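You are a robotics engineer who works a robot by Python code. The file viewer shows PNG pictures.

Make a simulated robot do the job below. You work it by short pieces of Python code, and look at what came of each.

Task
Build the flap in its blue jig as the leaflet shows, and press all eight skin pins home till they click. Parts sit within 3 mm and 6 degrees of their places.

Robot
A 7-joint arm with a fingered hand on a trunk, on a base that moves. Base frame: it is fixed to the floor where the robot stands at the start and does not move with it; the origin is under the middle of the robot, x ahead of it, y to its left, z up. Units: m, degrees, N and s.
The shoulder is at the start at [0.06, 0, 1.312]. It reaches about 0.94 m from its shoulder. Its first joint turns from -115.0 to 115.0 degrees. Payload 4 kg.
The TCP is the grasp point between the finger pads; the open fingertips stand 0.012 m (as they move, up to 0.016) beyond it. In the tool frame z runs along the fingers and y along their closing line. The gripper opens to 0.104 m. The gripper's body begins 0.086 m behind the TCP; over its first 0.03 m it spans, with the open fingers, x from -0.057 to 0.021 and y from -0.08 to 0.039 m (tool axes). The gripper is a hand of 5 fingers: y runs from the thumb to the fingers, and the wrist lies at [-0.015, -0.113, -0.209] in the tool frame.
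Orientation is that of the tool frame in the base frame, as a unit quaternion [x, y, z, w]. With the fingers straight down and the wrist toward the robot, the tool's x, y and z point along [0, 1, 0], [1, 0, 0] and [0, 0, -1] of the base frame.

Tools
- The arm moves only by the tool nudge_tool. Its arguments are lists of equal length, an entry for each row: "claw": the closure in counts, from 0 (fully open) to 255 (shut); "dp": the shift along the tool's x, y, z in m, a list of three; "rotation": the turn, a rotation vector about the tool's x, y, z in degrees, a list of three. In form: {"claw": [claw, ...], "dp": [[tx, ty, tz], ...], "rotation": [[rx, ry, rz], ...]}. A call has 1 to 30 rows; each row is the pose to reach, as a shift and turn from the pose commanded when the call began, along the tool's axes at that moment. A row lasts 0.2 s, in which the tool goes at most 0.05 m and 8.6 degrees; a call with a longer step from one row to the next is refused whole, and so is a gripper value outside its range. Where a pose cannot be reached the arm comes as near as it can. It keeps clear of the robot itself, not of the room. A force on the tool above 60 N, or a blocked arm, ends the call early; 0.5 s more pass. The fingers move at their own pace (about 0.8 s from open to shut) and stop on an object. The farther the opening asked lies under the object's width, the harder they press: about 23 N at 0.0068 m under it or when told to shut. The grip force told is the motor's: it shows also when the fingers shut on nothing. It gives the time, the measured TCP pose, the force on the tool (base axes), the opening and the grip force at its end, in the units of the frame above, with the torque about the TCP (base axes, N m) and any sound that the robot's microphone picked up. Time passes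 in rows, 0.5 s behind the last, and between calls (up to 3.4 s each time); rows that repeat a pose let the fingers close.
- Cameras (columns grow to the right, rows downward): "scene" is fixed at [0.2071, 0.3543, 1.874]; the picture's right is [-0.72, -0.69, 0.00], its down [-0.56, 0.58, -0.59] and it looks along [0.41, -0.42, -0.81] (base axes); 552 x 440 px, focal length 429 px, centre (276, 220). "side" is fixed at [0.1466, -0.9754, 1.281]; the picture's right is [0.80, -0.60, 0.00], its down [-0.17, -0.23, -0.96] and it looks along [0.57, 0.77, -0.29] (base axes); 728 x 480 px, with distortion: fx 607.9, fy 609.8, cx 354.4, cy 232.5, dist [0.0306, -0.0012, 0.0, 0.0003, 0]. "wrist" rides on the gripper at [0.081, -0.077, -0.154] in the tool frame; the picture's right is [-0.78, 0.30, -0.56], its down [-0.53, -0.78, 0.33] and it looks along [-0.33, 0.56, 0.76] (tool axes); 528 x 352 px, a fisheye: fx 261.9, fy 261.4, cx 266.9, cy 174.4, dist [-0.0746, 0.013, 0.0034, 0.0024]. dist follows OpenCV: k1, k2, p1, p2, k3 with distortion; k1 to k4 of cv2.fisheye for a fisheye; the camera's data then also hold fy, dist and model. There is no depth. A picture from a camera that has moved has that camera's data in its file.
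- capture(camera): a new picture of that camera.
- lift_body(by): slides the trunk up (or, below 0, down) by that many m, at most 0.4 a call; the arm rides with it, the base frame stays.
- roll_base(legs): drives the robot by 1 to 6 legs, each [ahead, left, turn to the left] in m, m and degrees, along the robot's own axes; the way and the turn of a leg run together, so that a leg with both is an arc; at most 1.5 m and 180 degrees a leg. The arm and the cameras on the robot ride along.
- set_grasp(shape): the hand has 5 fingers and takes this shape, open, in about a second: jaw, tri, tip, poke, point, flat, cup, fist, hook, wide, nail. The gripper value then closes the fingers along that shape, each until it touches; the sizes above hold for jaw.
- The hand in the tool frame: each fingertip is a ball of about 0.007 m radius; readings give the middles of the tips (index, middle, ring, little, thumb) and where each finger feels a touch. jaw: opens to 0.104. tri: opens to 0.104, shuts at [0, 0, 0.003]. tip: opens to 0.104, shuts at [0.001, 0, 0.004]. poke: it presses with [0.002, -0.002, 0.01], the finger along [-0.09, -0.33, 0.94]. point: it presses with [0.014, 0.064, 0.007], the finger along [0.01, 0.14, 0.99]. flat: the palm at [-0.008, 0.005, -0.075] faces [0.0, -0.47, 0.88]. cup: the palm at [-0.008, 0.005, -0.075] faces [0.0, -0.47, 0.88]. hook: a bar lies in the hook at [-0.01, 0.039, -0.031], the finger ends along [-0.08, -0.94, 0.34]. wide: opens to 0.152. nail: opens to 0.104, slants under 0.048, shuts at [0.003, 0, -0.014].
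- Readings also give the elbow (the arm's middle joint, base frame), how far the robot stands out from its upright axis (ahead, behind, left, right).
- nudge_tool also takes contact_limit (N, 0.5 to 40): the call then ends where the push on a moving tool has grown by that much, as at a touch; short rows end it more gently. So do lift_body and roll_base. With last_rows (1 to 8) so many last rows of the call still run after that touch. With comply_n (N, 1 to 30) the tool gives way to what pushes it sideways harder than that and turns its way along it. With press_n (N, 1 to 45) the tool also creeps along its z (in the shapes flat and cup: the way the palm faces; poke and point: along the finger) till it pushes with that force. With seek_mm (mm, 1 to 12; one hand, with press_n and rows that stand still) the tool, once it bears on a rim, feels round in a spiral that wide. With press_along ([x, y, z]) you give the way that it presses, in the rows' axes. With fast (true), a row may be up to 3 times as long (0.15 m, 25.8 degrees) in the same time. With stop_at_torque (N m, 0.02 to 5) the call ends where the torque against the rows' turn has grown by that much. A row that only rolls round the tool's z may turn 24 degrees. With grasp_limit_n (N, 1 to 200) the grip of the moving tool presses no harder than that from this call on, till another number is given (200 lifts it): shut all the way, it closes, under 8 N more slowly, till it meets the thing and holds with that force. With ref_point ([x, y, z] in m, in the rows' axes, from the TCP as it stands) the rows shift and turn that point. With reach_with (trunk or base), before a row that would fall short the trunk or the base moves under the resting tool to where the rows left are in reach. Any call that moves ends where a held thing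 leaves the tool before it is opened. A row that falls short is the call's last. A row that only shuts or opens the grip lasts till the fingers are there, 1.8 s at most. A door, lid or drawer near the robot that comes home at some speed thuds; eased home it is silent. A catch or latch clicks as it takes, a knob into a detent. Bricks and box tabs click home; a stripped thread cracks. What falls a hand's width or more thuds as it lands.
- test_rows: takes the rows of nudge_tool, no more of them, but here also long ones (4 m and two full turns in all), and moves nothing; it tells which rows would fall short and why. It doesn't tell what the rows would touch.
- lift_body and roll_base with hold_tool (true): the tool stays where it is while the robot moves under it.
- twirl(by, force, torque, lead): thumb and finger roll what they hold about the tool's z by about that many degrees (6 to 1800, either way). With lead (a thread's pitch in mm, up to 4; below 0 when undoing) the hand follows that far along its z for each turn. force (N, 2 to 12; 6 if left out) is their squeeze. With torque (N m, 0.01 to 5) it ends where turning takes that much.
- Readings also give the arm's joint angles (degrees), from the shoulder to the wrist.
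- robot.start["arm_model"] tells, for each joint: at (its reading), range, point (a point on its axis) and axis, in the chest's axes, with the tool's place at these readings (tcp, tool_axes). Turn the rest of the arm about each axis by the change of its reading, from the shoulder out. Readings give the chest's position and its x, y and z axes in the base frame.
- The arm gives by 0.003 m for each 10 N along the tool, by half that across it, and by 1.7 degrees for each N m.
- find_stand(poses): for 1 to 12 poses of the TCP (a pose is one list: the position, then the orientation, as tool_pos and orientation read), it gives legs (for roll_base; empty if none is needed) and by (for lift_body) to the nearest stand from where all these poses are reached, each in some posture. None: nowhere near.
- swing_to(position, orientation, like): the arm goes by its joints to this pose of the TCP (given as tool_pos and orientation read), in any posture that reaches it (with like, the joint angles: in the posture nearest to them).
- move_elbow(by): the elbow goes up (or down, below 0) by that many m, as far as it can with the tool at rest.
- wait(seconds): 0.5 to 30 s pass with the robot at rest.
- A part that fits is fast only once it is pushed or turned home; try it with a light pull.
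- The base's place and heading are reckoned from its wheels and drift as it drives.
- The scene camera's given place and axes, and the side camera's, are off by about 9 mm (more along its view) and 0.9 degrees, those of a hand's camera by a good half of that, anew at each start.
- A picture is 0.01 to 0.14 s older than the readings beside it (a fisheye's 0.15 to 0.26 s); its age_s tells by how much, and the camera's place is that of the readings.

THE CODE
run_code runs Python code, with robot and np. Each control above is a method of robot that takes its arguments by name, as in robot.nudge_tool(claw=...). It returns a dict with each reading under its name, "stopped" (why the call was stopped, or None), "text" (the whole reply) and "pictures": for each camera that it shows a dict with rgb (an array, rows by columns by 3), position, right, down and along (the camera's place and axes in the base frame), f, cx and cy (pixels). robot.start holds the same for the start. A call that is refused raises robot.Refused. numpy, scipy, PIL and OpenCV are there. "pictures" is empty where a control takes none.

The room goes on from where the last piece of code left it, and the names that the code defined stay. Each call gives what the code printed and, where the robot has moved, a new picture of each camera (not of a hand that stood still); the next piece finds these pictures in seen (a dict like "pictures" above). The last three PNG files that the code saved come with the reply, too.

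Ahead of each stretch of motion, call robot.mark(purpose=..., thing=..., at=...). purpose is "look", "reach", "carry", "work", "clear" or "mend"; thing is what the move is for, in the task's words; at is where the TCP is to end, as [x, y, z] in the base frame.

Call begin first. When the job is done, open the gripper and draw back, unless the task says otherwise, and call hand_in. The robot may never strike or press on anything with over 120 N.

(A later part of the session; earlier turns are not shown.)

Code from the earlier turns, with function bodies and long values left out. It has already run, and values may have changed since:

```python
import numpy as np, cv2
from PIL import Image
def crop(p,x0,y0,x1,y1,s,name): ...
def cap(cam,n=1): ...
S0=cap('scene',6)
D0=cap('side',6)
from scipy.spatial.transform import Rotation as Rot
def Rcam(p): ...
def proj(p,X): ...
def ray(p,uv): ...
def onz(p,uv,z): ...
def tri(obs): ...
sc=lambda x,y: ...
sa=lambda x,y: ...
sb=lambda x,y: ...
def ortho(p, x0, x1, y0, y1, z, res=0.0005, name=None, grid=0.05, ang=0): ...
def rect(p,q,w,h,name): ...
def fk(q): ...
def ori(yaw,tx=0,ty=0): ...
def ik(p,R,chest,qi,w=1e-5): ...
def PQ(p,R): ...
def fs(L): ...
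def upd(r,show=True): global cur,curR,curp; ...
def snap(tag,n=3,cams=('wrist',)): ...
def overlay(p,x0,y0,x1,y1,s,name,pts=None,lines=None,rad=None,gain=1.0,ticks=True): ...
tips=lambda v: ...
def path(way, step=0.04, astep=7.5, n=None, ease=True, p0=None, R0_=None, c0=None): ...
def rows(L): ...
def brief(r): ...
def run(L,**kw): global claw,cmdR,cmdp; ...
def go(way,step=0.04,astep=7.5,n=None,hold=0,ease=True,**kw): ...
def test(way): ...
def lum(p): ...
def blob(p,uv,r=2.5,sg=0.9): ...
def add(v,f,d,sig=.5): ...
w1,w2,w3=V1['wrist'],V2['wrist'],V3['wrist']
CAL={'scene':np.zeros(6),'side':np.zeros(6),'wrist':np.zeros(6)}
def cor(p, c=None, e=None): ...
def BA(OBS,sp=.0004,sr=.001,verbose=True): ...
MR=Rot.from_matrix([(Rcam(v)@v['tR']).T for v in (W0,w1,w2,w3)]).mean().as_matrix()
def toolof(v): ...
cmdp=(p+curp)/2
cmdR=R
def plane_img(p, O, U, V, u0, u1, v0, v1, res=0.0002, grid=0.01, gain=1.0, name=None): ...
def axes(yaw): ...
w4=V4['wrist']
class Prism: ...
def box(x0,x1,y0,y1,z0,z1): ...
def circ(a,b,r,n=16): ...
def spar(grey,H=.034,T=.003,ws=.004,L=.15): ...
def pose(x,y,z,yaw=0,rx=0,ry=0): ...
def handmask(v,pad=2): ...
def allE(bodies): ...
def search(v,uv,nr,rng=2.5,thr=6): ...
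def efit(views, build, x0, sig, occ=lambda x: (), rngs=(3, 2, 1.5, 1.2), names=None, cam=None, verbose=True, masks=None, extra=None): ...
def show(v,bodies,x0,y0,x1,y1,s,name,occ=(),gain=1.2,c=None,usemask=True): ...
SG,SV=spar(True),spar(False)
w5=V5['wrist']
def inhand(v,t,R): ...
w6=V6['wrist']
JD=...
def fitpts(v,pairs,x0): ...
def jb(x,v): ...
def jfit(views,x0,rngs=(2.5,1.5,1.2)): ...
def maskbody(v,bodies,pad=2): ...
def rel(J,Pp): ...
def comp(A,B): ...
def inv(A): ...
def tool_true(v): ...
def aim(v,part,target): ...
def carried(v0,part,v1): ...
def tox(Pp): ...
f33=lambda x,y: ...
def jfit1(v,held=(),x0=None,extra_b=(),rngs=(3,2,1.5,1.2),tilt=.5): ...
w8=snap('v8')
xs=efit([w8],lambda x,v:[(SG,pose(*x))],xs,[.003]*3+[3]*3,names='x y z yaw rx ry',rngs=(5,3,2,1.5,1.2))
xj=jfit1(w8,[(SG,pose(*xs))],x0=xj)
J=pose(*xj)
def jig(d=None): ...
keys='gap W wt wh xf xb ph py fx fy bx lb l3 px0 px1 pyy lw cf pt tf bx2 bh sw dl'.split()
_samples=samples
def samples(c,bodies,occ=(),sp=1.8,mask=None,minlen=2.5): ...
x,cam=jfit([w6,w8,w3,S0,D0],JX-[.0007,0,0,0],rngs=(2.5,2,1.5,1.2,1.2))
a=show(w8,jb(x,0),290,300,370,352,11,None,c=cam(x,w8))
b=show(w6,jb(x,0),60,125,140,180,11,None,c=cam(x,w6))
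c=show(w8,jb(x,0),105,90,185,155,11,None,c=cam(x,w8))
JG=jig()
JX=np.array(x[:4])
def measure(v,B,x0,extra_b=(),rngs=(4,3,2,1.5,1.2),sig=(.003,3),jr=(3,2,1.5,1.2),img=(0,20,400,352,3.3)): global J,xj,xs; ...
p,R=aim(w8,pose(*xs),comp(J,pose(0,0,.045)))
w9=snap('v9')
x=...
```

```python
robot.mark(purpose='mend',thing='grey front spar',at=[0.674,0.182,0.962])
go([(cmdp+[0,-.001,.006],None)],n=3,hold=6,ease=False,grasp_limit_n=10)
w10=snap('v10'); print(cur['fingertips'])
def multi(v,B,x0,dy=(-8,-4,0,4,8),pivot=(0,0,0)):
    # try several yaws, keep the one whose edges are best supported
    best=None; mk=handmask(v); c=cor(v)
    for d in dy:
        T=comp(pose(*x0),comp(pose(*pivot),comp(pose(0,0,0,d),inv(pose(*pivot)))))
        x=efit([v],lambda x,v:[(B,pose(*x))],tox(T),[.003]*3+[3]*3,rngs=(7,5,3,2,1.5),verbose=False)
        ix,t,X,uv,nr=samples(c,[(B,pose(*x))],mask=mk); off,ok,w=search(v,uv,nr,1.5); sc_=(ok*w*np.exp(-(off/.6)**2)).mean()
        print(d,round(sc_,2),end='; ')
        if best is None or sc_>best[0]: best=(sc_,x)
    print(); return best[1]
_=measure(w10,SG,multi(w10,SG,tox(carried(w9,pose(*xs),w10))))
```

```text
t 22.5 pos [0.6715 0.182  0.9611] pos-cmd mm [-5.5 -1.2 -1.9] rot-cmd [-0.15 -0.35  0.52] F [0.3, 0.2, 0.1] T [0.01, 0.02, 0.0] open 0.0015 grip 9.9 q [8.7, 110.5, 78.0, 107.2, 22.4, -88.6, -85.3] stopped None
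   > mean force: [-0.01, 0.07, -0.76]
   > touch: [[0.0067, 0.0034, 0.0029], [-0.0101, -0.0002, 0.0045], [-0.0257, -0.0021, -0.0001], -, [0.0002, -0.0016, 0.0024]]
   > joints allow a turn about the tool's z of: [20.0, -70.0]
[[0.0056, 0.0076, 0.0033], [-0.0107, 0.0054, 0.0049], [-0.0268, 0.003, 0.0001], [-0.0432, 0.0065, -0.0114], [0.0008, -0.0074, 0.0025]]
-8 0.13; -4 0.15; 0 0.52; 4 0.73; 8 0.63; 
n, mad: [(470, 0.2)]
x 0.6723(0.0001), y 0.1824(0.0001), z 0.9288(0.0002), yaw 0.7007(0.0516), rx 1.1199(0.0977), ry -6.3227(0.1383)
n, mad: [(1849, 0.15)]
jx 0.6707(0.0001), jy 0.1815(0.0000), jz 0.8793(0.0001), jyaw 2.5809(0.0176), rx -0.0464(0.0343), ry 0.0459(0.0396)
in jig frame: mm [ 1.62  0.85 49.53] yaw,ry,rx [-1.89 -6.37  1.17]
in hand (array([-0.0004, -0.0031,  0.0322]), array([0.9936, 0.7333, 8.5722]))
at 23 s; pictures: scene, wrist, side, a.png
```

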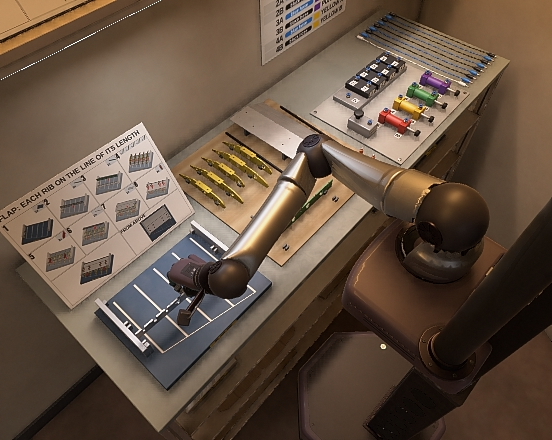

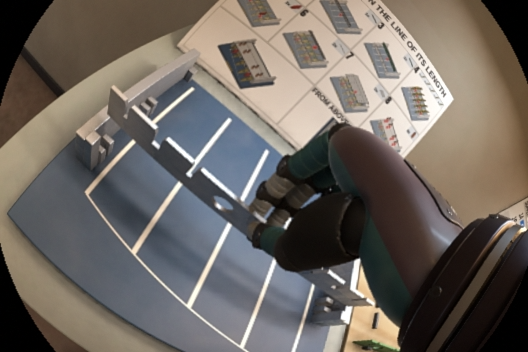

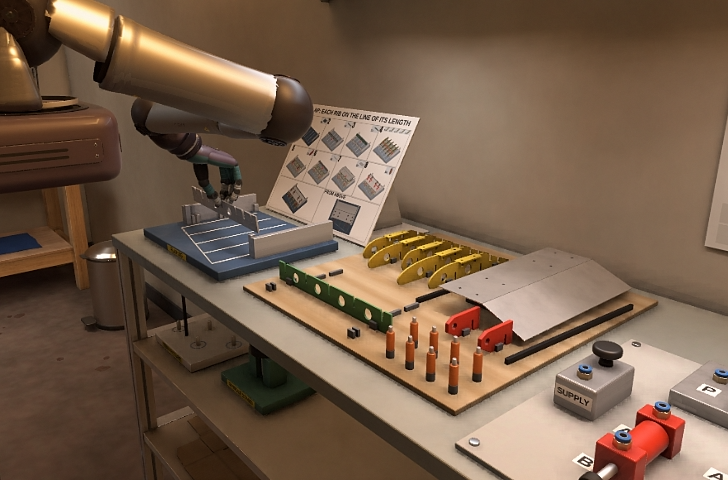

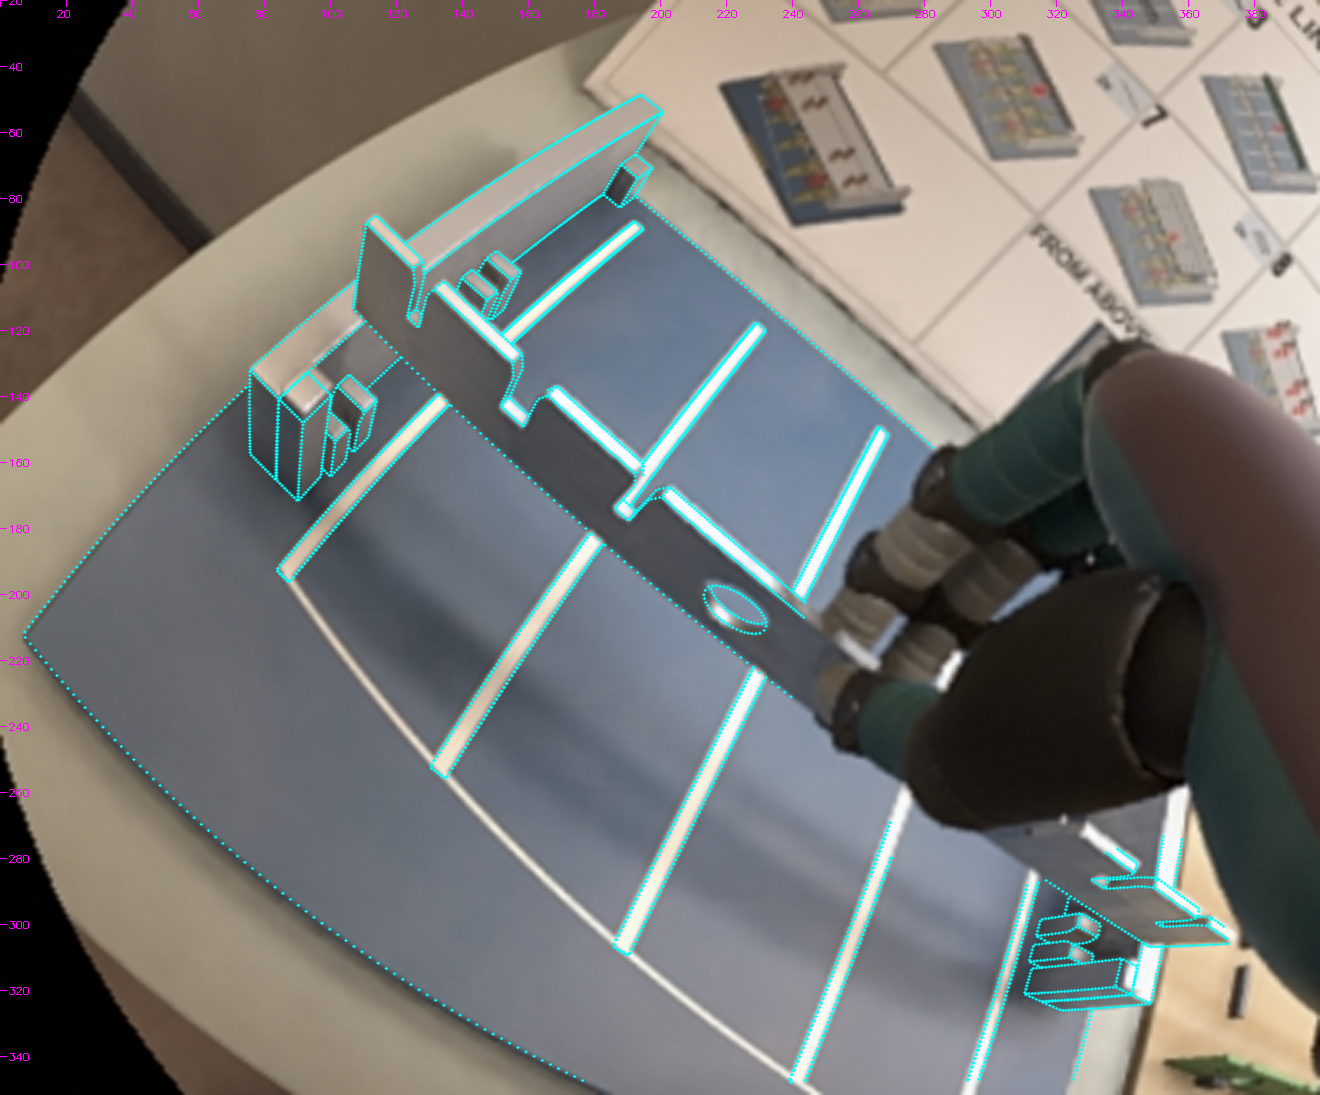

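```python
robot.mark(purpose='carry',thing='grey front spar',at=[0.672,0.181,0.912])
p,R=aim(w10,pose(*xs),comp(J,pose(0,0,.0475)))
go([(p,R)],step=.005,astep=2,hold=3)
w11=snap('v11'); print(cur['fingertips'])
_=measure(w11,SG,multi(w11,SG,tox(carried(w10,pose(*xs),w11))))
```

```text
t 24.4 pos [0.6741 0.1835 0.9576] pos-cmd mm [-4.4  0.5 -3.5] rot-cmd [-0.34 -0.3   0.45] F [-0.2, -0.3, -0.3] T [0.01, -0.02, 0.03] open 0.0016 grip 9.7 q [9.1, 109.6, 80.7, 104.6, 30.7, -85.7, -90.9] stopped None
   > mean force: [-0.27, 0.04, -0.9]
   > touch: [[0.007, 0.0031, 0.0028], [-0.0103, 0.0005, 0.0055], [-0.0268, -0.0024, -0.0002], -, [-0.001, -0.0017, 0.0019]]
   > joints allow a turn about the tool's z of: [30.0, -60.0]
[[0.0056, 0.0076, 0.0033], [-0.0107, 0.0054, 0.0043], [-0.0281, 0.0017, -0.0011], [-0.0432, 0.0065, -0.0114], [0.0005, -0.007, 0.003]]
-8 0.15; -4 0.71; 0 0.71; 4 0.22; 8 0.13; 
n, mad: [(461, 0.21)]
x 0.6721(0.0001), y 0.1801(0.0001), z 0.9258(0.0002), yaw 1.0072(0.0511), rx -1.2778(0.1045), ry -1.5246(0.1402)
n, mad: [(2009, 0.15)]
jx 0.6719(0.0001), jy 0.1808(0.0000), jz 0.8794(0.0001), jyaw 2.5620(0.0165), rx 0.0025(0.0350), ry 0.0101(0.0393)
in jig frame: mm [ 0.22 -0.71 46.42] yaw,ry,rx [-1.55 -1.53 -1.28]
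in hand (array([-0.0015, -0.0027,  0.0322]), array([-0.5885, -0.5876, 10.077 ]))
at 24 s; pictures: scene, wrist, side, a.png
```

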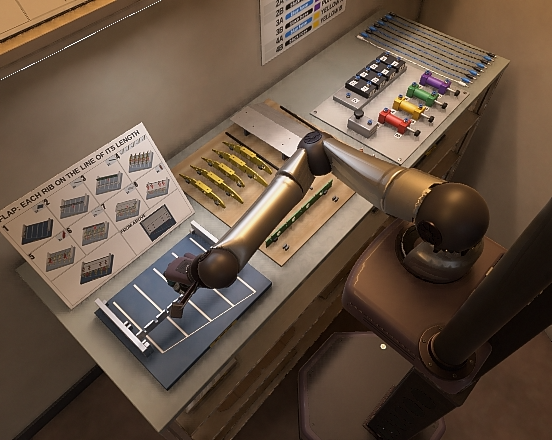

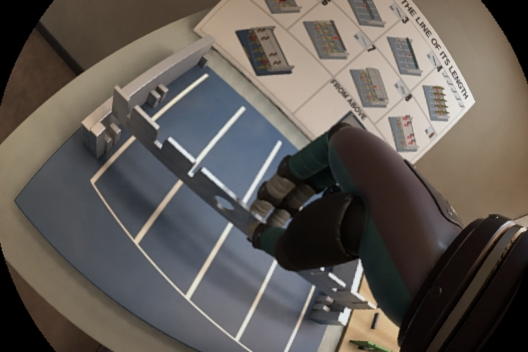

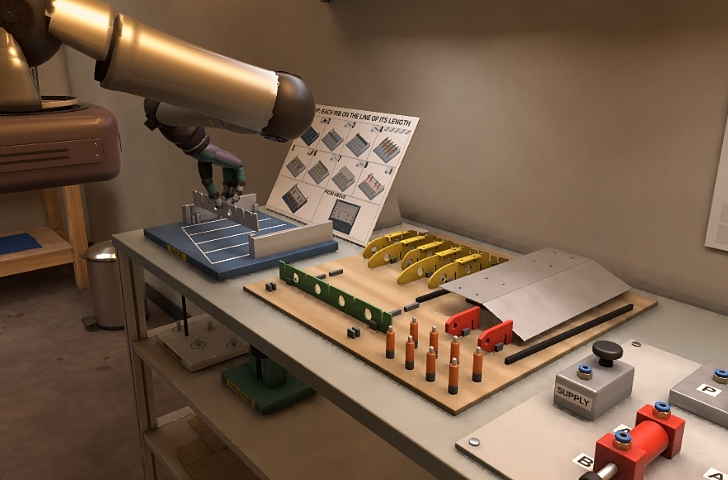

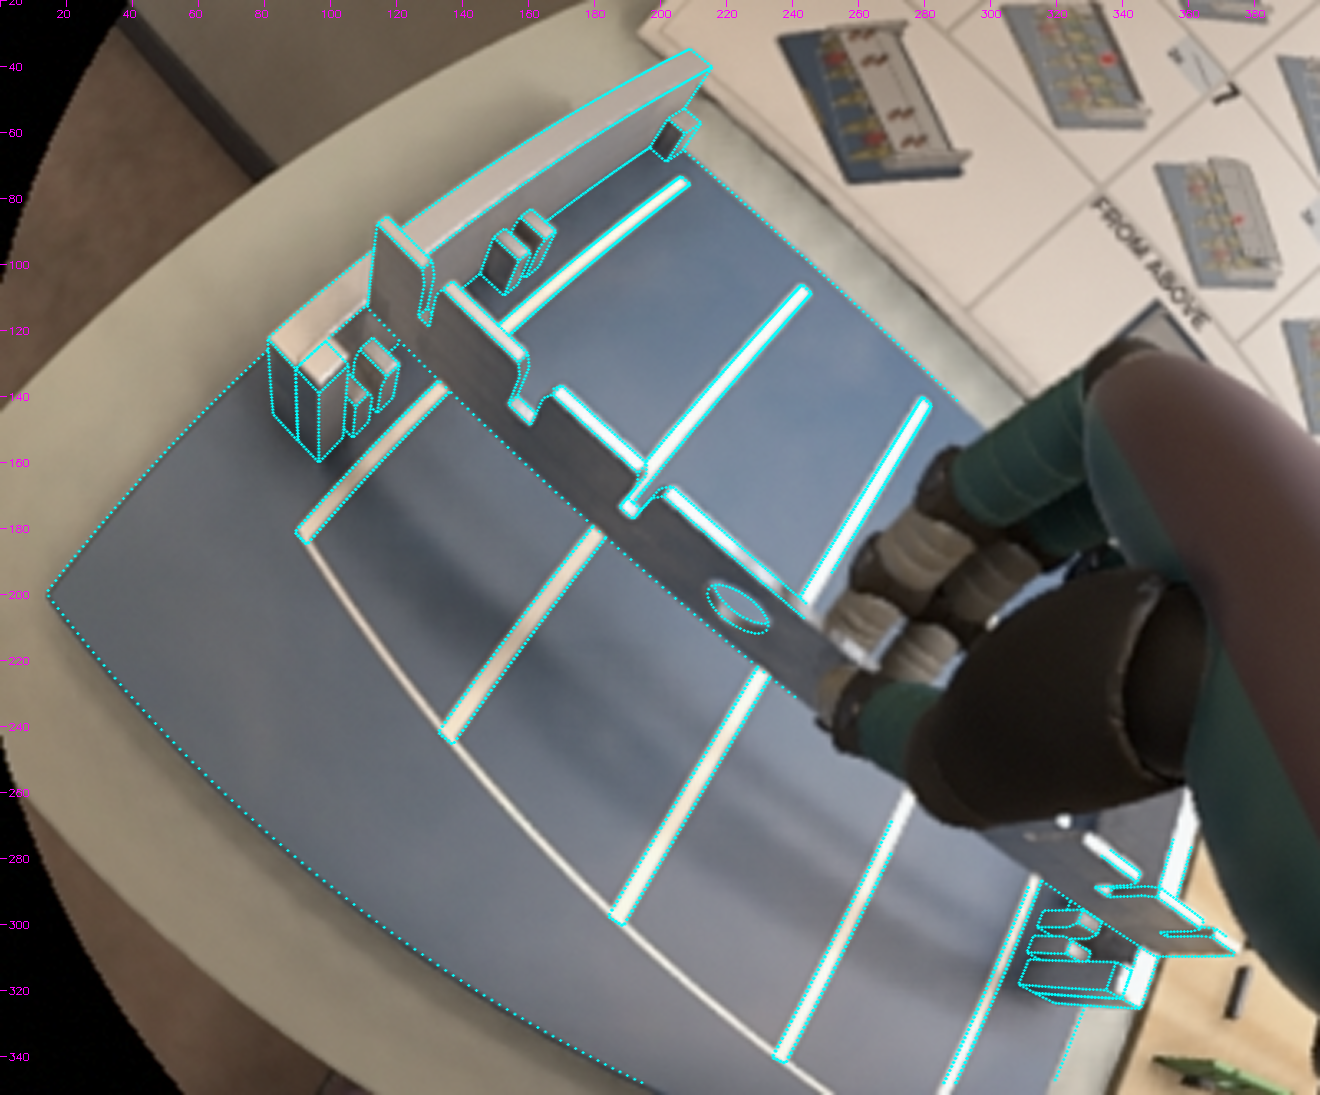

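```python
p1,R=aim(w11,pose(*xs),comp(J,pose(0,0,.046)))
p2,_=aim(w11,pose(*xs),comp(J,pose(0,0,.0245)))
L=path([(p1,R)],n=2,ease=False); L+=[L[-1]]; L+=path([(p2,R)],p0=p1,R0_=R,n=6,ease=False); L+=[L[-1]]*2
run(L,contact_limit=4)
w12=snap('v12'); print(cur['fingertips'])
_=measure(w12,SG,multi(w12,SG,tox(carried(w11,pose(*xs),w12)),dy=(-3,0,3)))
```

```text
t 26.8 pos [0.6731 0.1832 0.9377] pos-cmd mm [-5.9  0.2 -1.5] rot-cmd [-0.17 -0.36  0.34] F [-0.5, 0.3, -1.2] T [0.01, -0.02, 0.02] open 0.0017 grip 10.2 q [10.6, 111.2, 79.1, 103.3, 30.0, -81.3, -92.0] stopped None
   > mean force: [0.09, -0.25, -0.56]
   > touch: [[0.0072, 0.0032, 0.0035], [-0.01, -0.0001, 0.0058], [-0.0262, -0.0036, -0.0012], -, [-0.001, -0.0019, 0.0026]]
   > joints allow a turn about the tool's z of: [20.0, -60.0]
[[0.0062, 0.0078, 0.0035], [-0.0107, 0.0054, 0.0043], [-0.0268, 0.0021, -0.0013], [-0.0432, 0.0065, -0.0114], [-0.0008, -0.0072, 0.0024]]
-3 0.72; 0 0.72; 3 0.66; 
n, mad: [(468, 0.18)]
x 0.6713(0.0001), y 0.1802(0.0001), z 0.9056(0.0002), yaw 1.6832(0.0563), rx -0.2829(0.1148), ry -0.1766(0.1343)
n, mad: [(1806, 0.14)]
jx 0.6720(0.0001), jy 0.1798(0.0000), jz 0.8803(0.0001), jyaw 2.5871(0.0172), rx -0.0817(0.0336), ry -0.0616(0.0385)
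in jig frame: mm [-0.63  0.41 25.34] yaw,ry,rx [-0.9  -0.11 -0.2 ]
in hand (array([-0.0018, -0.0028,  0.032 ]), array([-0.6263, -0.8133, 10.9056]))
at 27 s; pictures: scene, wrist, side, a.png
```

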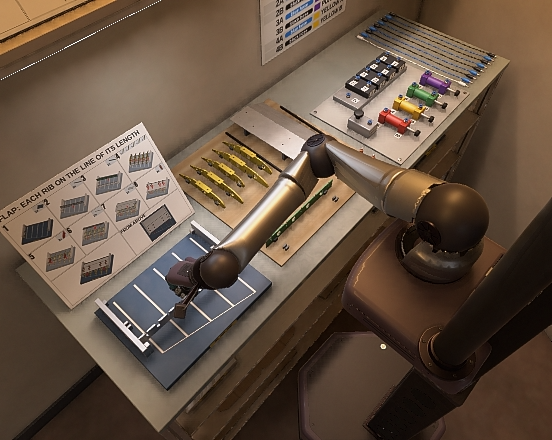

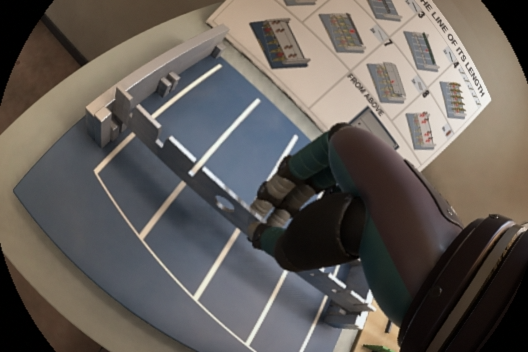

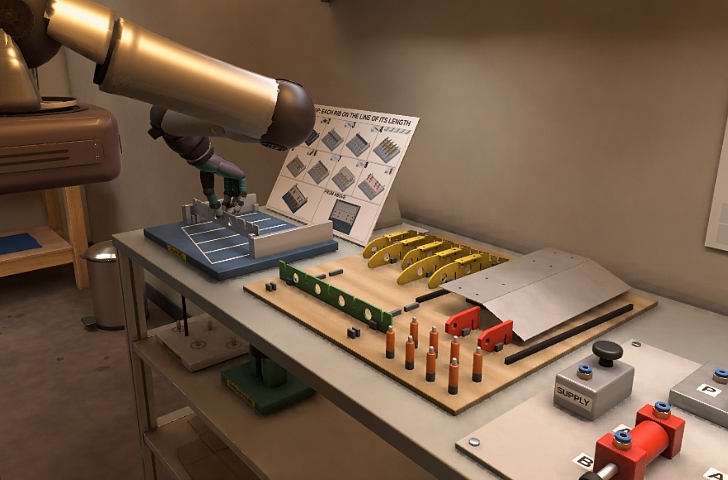

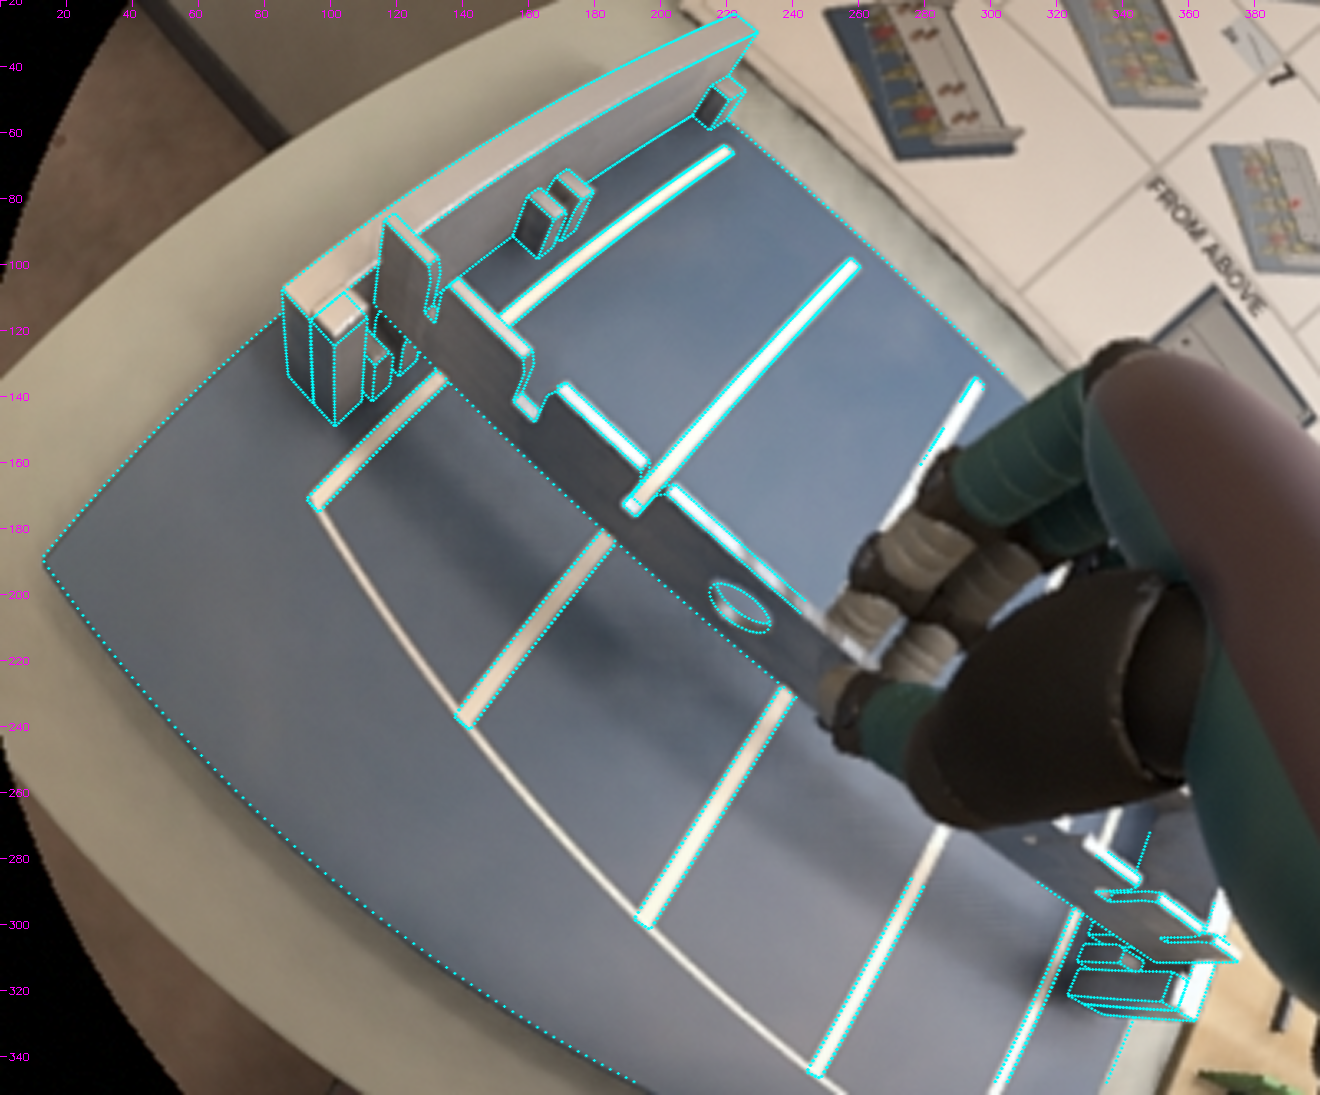

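```python
p1,R=aim(w12,pose(*xs),comp(J,pose(0,0,.0235,.25)))
p2,_=aim(w12,pose(*xs),comp(J,pose(0,0,-.002,.25)))
L=path([(p1,R)],n=1,ease=False); L+=[L[-1]]; L+=path([(p2,R)],p0=p1,R0_=R,n=7,ease=False); L+=[L[-1]]*2
cb=cmdp-curp
run(L,contact_limit=5)
w13=snap('v13'); print(cur['fingertips'])
_=measure(w13,SG,multi(w13,SG,tox(carried(w12,pose(*xs),w13)),dy=(-3,0,3)))
```

```text
t 29.2 pos [0.6738 0.1822 0.9126] pos-cmd mm [-5.8 -0.3  0.7] rot-cmd [-0.09  0.02  0.17] F [-0.6, -0.7, 4.4] T [0.0, 0.02, 0.0] open 0.002 grip 10.1 q [11.2, 113.1, 76.8, 101.3, 27.9, -77.8, -92.2] stopped None
   > mean force: [-0.26, -0.83, 3.33]
   > touch: [[0.0076, 0.0027, 0.0028], [-0.0095, 0.0, 0.0042], [-0.026, -0.0037, -0.001], -, [-0.0004, -0.0014, 0.0016]]
   > joints allow a turn about the tool's z of: [0.0, -60.0]
[[0.0053, 0.0074, 0.0026], [-0.0107, 0.0054, 0.0043], [-0.0268, 0.0016, -0.0002], [-0.0432, 0.0065, -0.0114], [-0.0008, -0.0072, 0.0024]]
-3 0.59; 0 0.59; 3 0.23; 
n, mad: [(439, 0.24)]
x 0.6713(0.0001), y 0.1798(0.0001), z 0.8812(0.0002), yaw 2.4709(0.0627), rx 0.2182(0.1187), ry 0.3090(0.2072)
n, mad: [(1760, 0.16)]
jx 0.6722(0.0001), jy 0.1800(0.0000), jz 0.8803(0.0000), jyaw 2.6364(0.0175), rx 0.0392(0.0308), ry 0.1037(0.0348)
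in jig frame: mm [-0.87 -0.14  0.89] yaw,ry,rx [-0.17  0.21  0.18]
in hand (array([-0.0019, -0.0031,  0.0313]), array([-0.6712, -0.7901, 11.1549]))
at 29 s; pictures: scene, wrist, side, a.png
```

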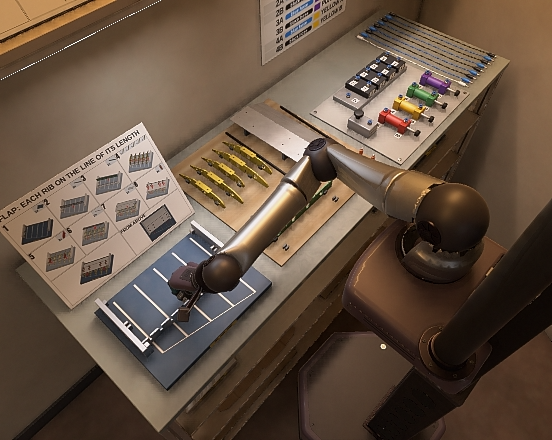

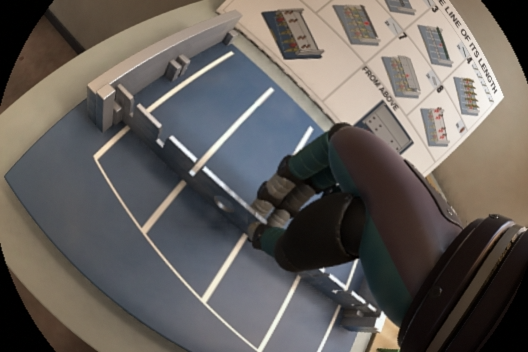

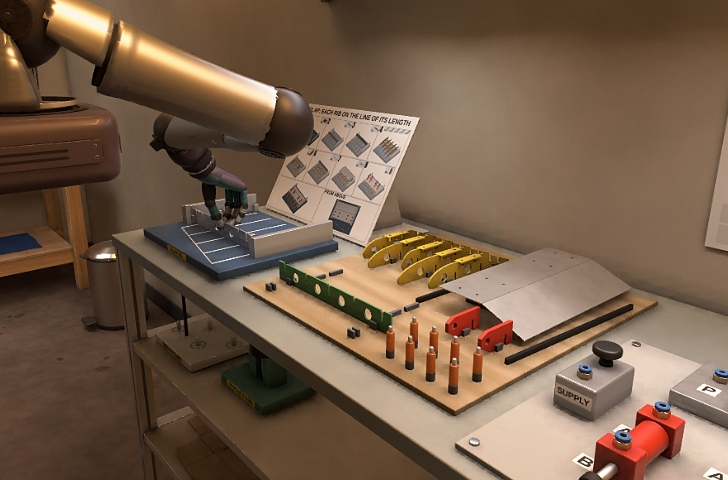

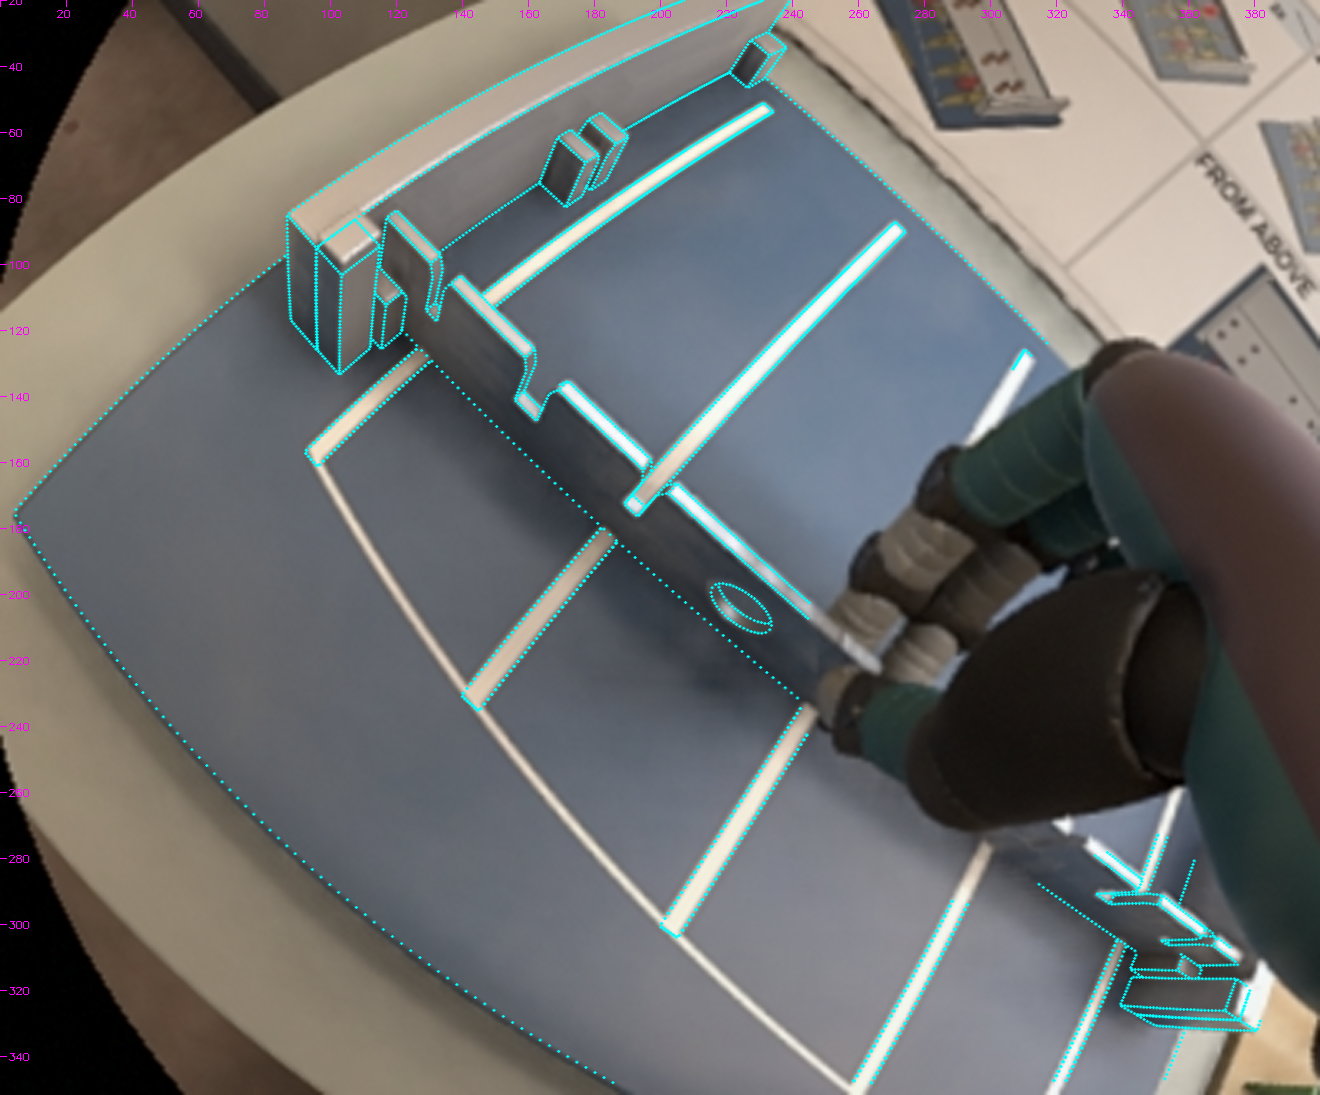

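```python
DEL=np.array([-.0033,.0024,0.0])
JOBS=[]
robot.mark(purpose='clear',thing='grey front spar',at=[0.672,0.17,0.975])
p0=cmdp.copy()
L=[(p0,cmdR,215),(p0+[0,0,.002],cmdR,190)]
L+=path([(p0+[0,0,.03],None,170),(p0+[0,-.03,.065],ori(2.4),120)],p0=L[-1][0],c0=190,step=.025)
run(L)
r=robot.set_grasp(shape='tri'); upd(r,False); brief(r); print(cur['fingertips'])
V14=snap('v14',cams=('wrist','side','scene')); w14=V14['wrist']
_=measure(w14,SG,tox(pose(*JX)))
overlay(V14['side'],150,120,300,270,7,'b.png',gain=1.5)
```

```text
t 32.5 pos [0.6733 0.1516 0.9764] pos-cmd mm [-6.3 -0.9 -0.5] rot-cmd [ 0.09 -0.4   0.44] F [-1.3, 0.2, -0.4] T [0.04, 0.01, 0.02] open 0.0541 grip 0.0 q [12.2, 109.2, 82.3, 108.2, 32.2, -92.0, -85.8] stopped None
   > joints allow a turn about the tool's z of: [280.0, -70.0]
t 33.5 pos [0.6731 0.1519 0.9762] pos-cmd mm [-6.5 -0.6 -0.7] rot-cmd [-0.08 -0.24  0.52] F [-0.5, 1.2, 0.0] T [-0.03, 0.02, 0.01] open 0.0971 grip 0.0 q [12.2, 109.1, 82.3, 108.1, 32.2, -92.0, -85.8] stopped None
[[0.0091, 0.058, 0.0023], [-0.0084, 0.0587, 0.0047], [-0.0255, -0.008, -0.0528], [-0.0358, -0.0096, -0.0561], [-0.0001, -0.0593, 0.0019]]
n, mad: [(293, 0.19)]
x 0.6736(0.0003), y 0.1827(0.0003), z 0.8778(0.0011), yaw 2.9298(0.1688), rx 1.9325(0.6505), ry -4.7966(0.2253)
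n, mad: [(2102, 0.14)]
jx 0.6731(0.0001), jy 0.1815(0.0000), jz 0.8802(0.0001), jyaw 2.5909(0.0171), rx -0.0113(0.0408), ry -0.1447(0.0397)
in jig frame: mm [ 0.61  1.22 -2.44] yaw,ry,rx [ 0.34 -4.65  1.94]
in hand (array([ 0.0306, -0.0004,  0.0975]), array([-4.4905,  2.1077, -0.0596]))
at 34 s; pictures: scene, wrist, side, a.png, b.png
```

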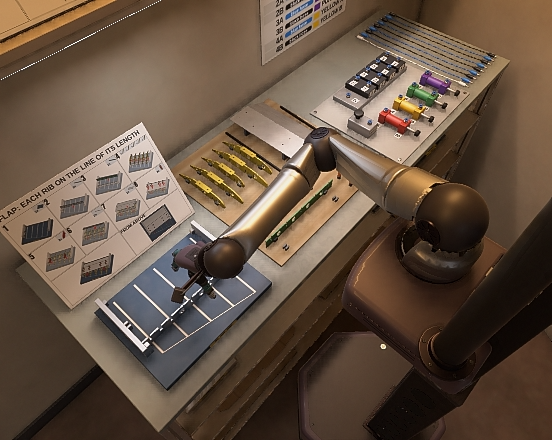

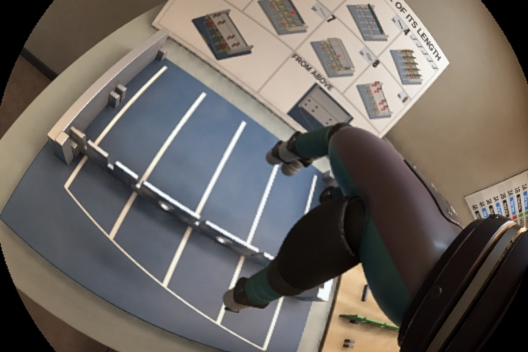

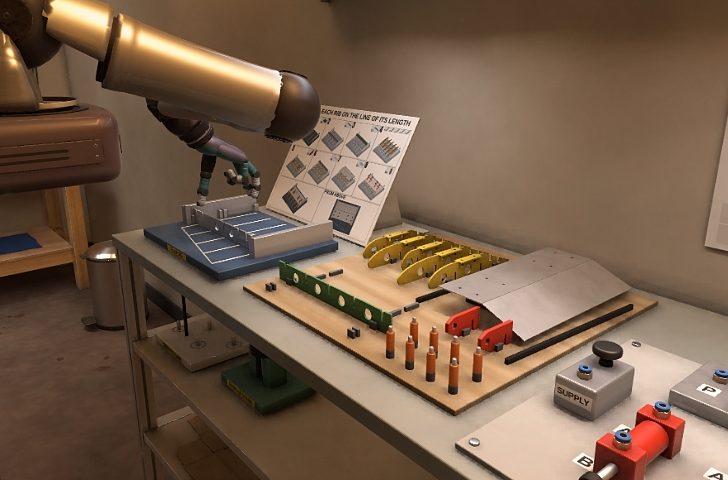

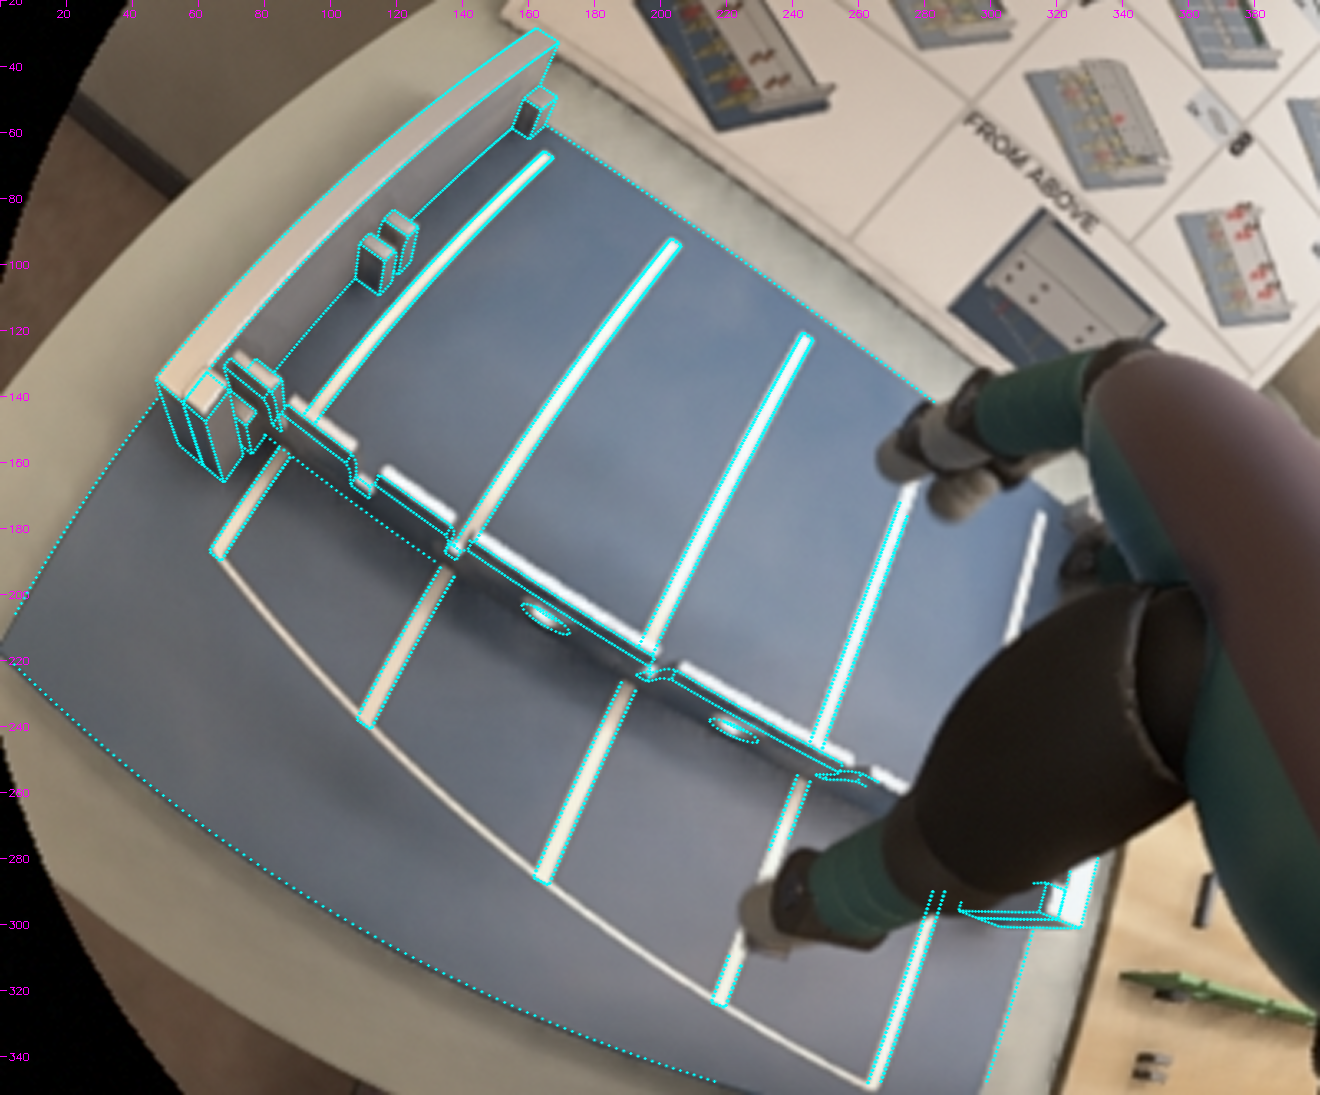

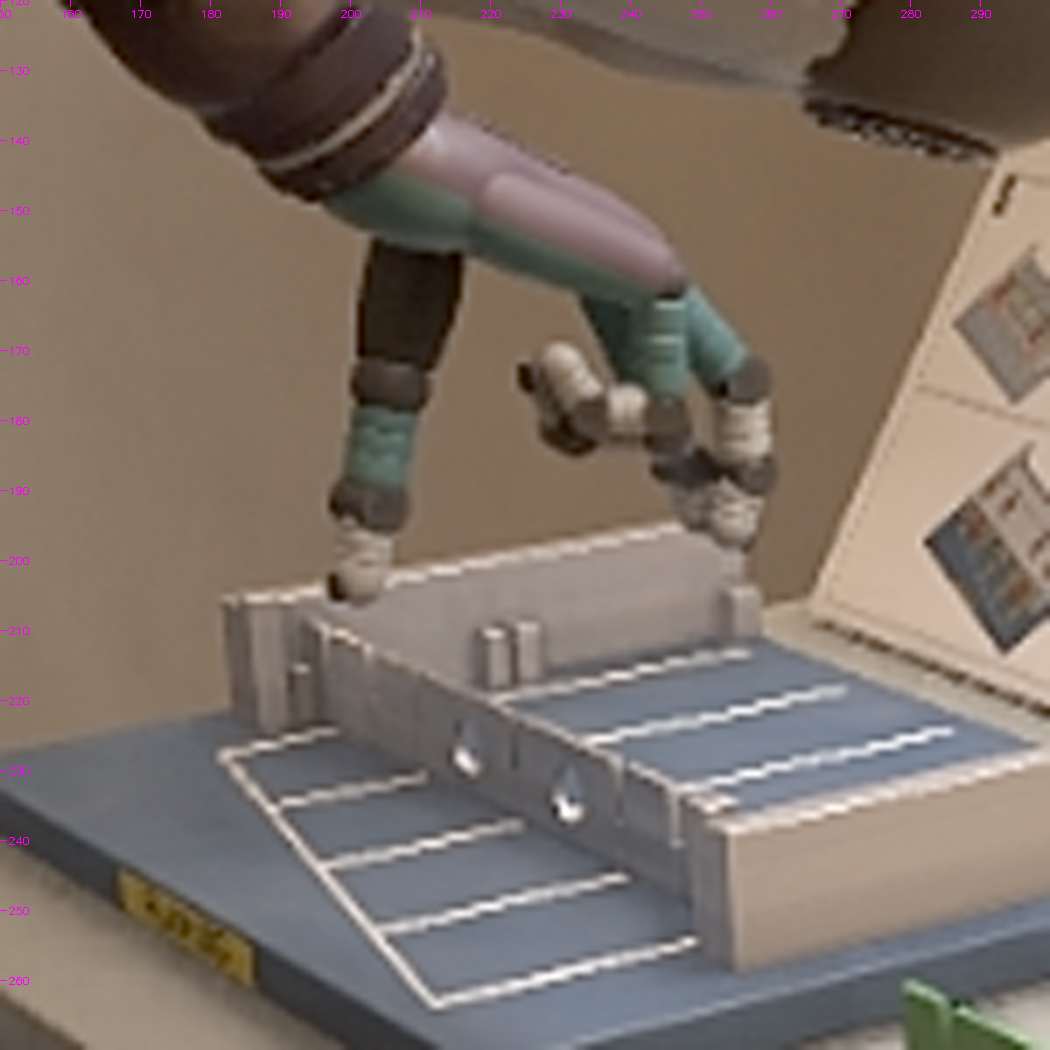

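```python
def sync(v):
    global cmdp,cmdR
    T=tool_true(v); p,R=toolof(v); cmdp=(p+curp)/2; cmdR=Rot.from_matrix([R,curR]).mean().as_matrix()
def w2t(p,R):
    # base-frame TCP reading that puts the TCP at the camera-measured place p
    return np.array(p)+R@(DEL-MR@CAL['wrist'][:3])
xg=efit([w3,w4,w5],lambda x,v:[(SV,pose(*x))],[.6661,-.2214,.868,2.4],[.003,.003,.003,1],names='x y z yaw',rngs=(4,3,2,1.5,1.2))
sync(w14)
R=ori(2.4); pg=w2t(xg[:3]+[0,0,.028],R); print(pg)
robot.mark(purpose='reach',thing='green rear spar',at=list(pg))
go([([.672,-.05,.985],R,150),(pg+[0,.02,.065],R,190),(pg+[0,0,.025],R,195)],hold=2)
w15=snap('v15'); print(cur['fingertips'])
xg=efit([w15],lambda x,v:[(SV,pose(*x))],xg,[.003,.003,.003,1],names='x y z yaw',rngs=(4,3,2,1.5,1.2))
print(tool_true(w15)[0])
_=show(w15,[(SV,pose(*xg))],60,40,400,320,3.8,'a.png')
```

```text
n, mad: [(262, 0.75), (378, 0.24), (368, 0.29)]
x 0.6667(0.0001), y -0.2212(0.0001), z 0.8682(0.0002), yaw 2.5355(0.0414)
[ 0.6688 -0.2238  0.8979]
t 37.8 pos [ 0.6677 -0.2241  0.9214] pos-cmd mm [-1.1 -0.3 -1.5] rot-cmd [ 0.09 -0.24  0.03] F [-0.6, 0.3, 0.1] T [-0.01, 0.01, 0.03] open 0.0238 grip 0.1 q [81.2, 98.7, 59.2, 122.4, 29.0, -47.7, -114.9] stopped None
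   > mean force: [-0.13, 0.14, -0.15]
   > joints allow a turn about the tool's z of: [30.0, -210.0]
[[0.0091, 0.0187, 0.0033], [-0.0096, 0.0187, 0.004], [-0.0255, -0.0072, -0.0546], [-0.0371, -0.0083, -0.0618], [0.001, -0.0205, 0.0032]]
n, mad: [(447, 0.17)]
x 0.6669(0.0001), y -0.2197(0.0001), z 0.8677(0.0003), yaw 2.3911(0.0288)
[ 0.6654 -0.2214  0.919 ]
at 38 s; pictures: scene, wrist, side, a.png
```

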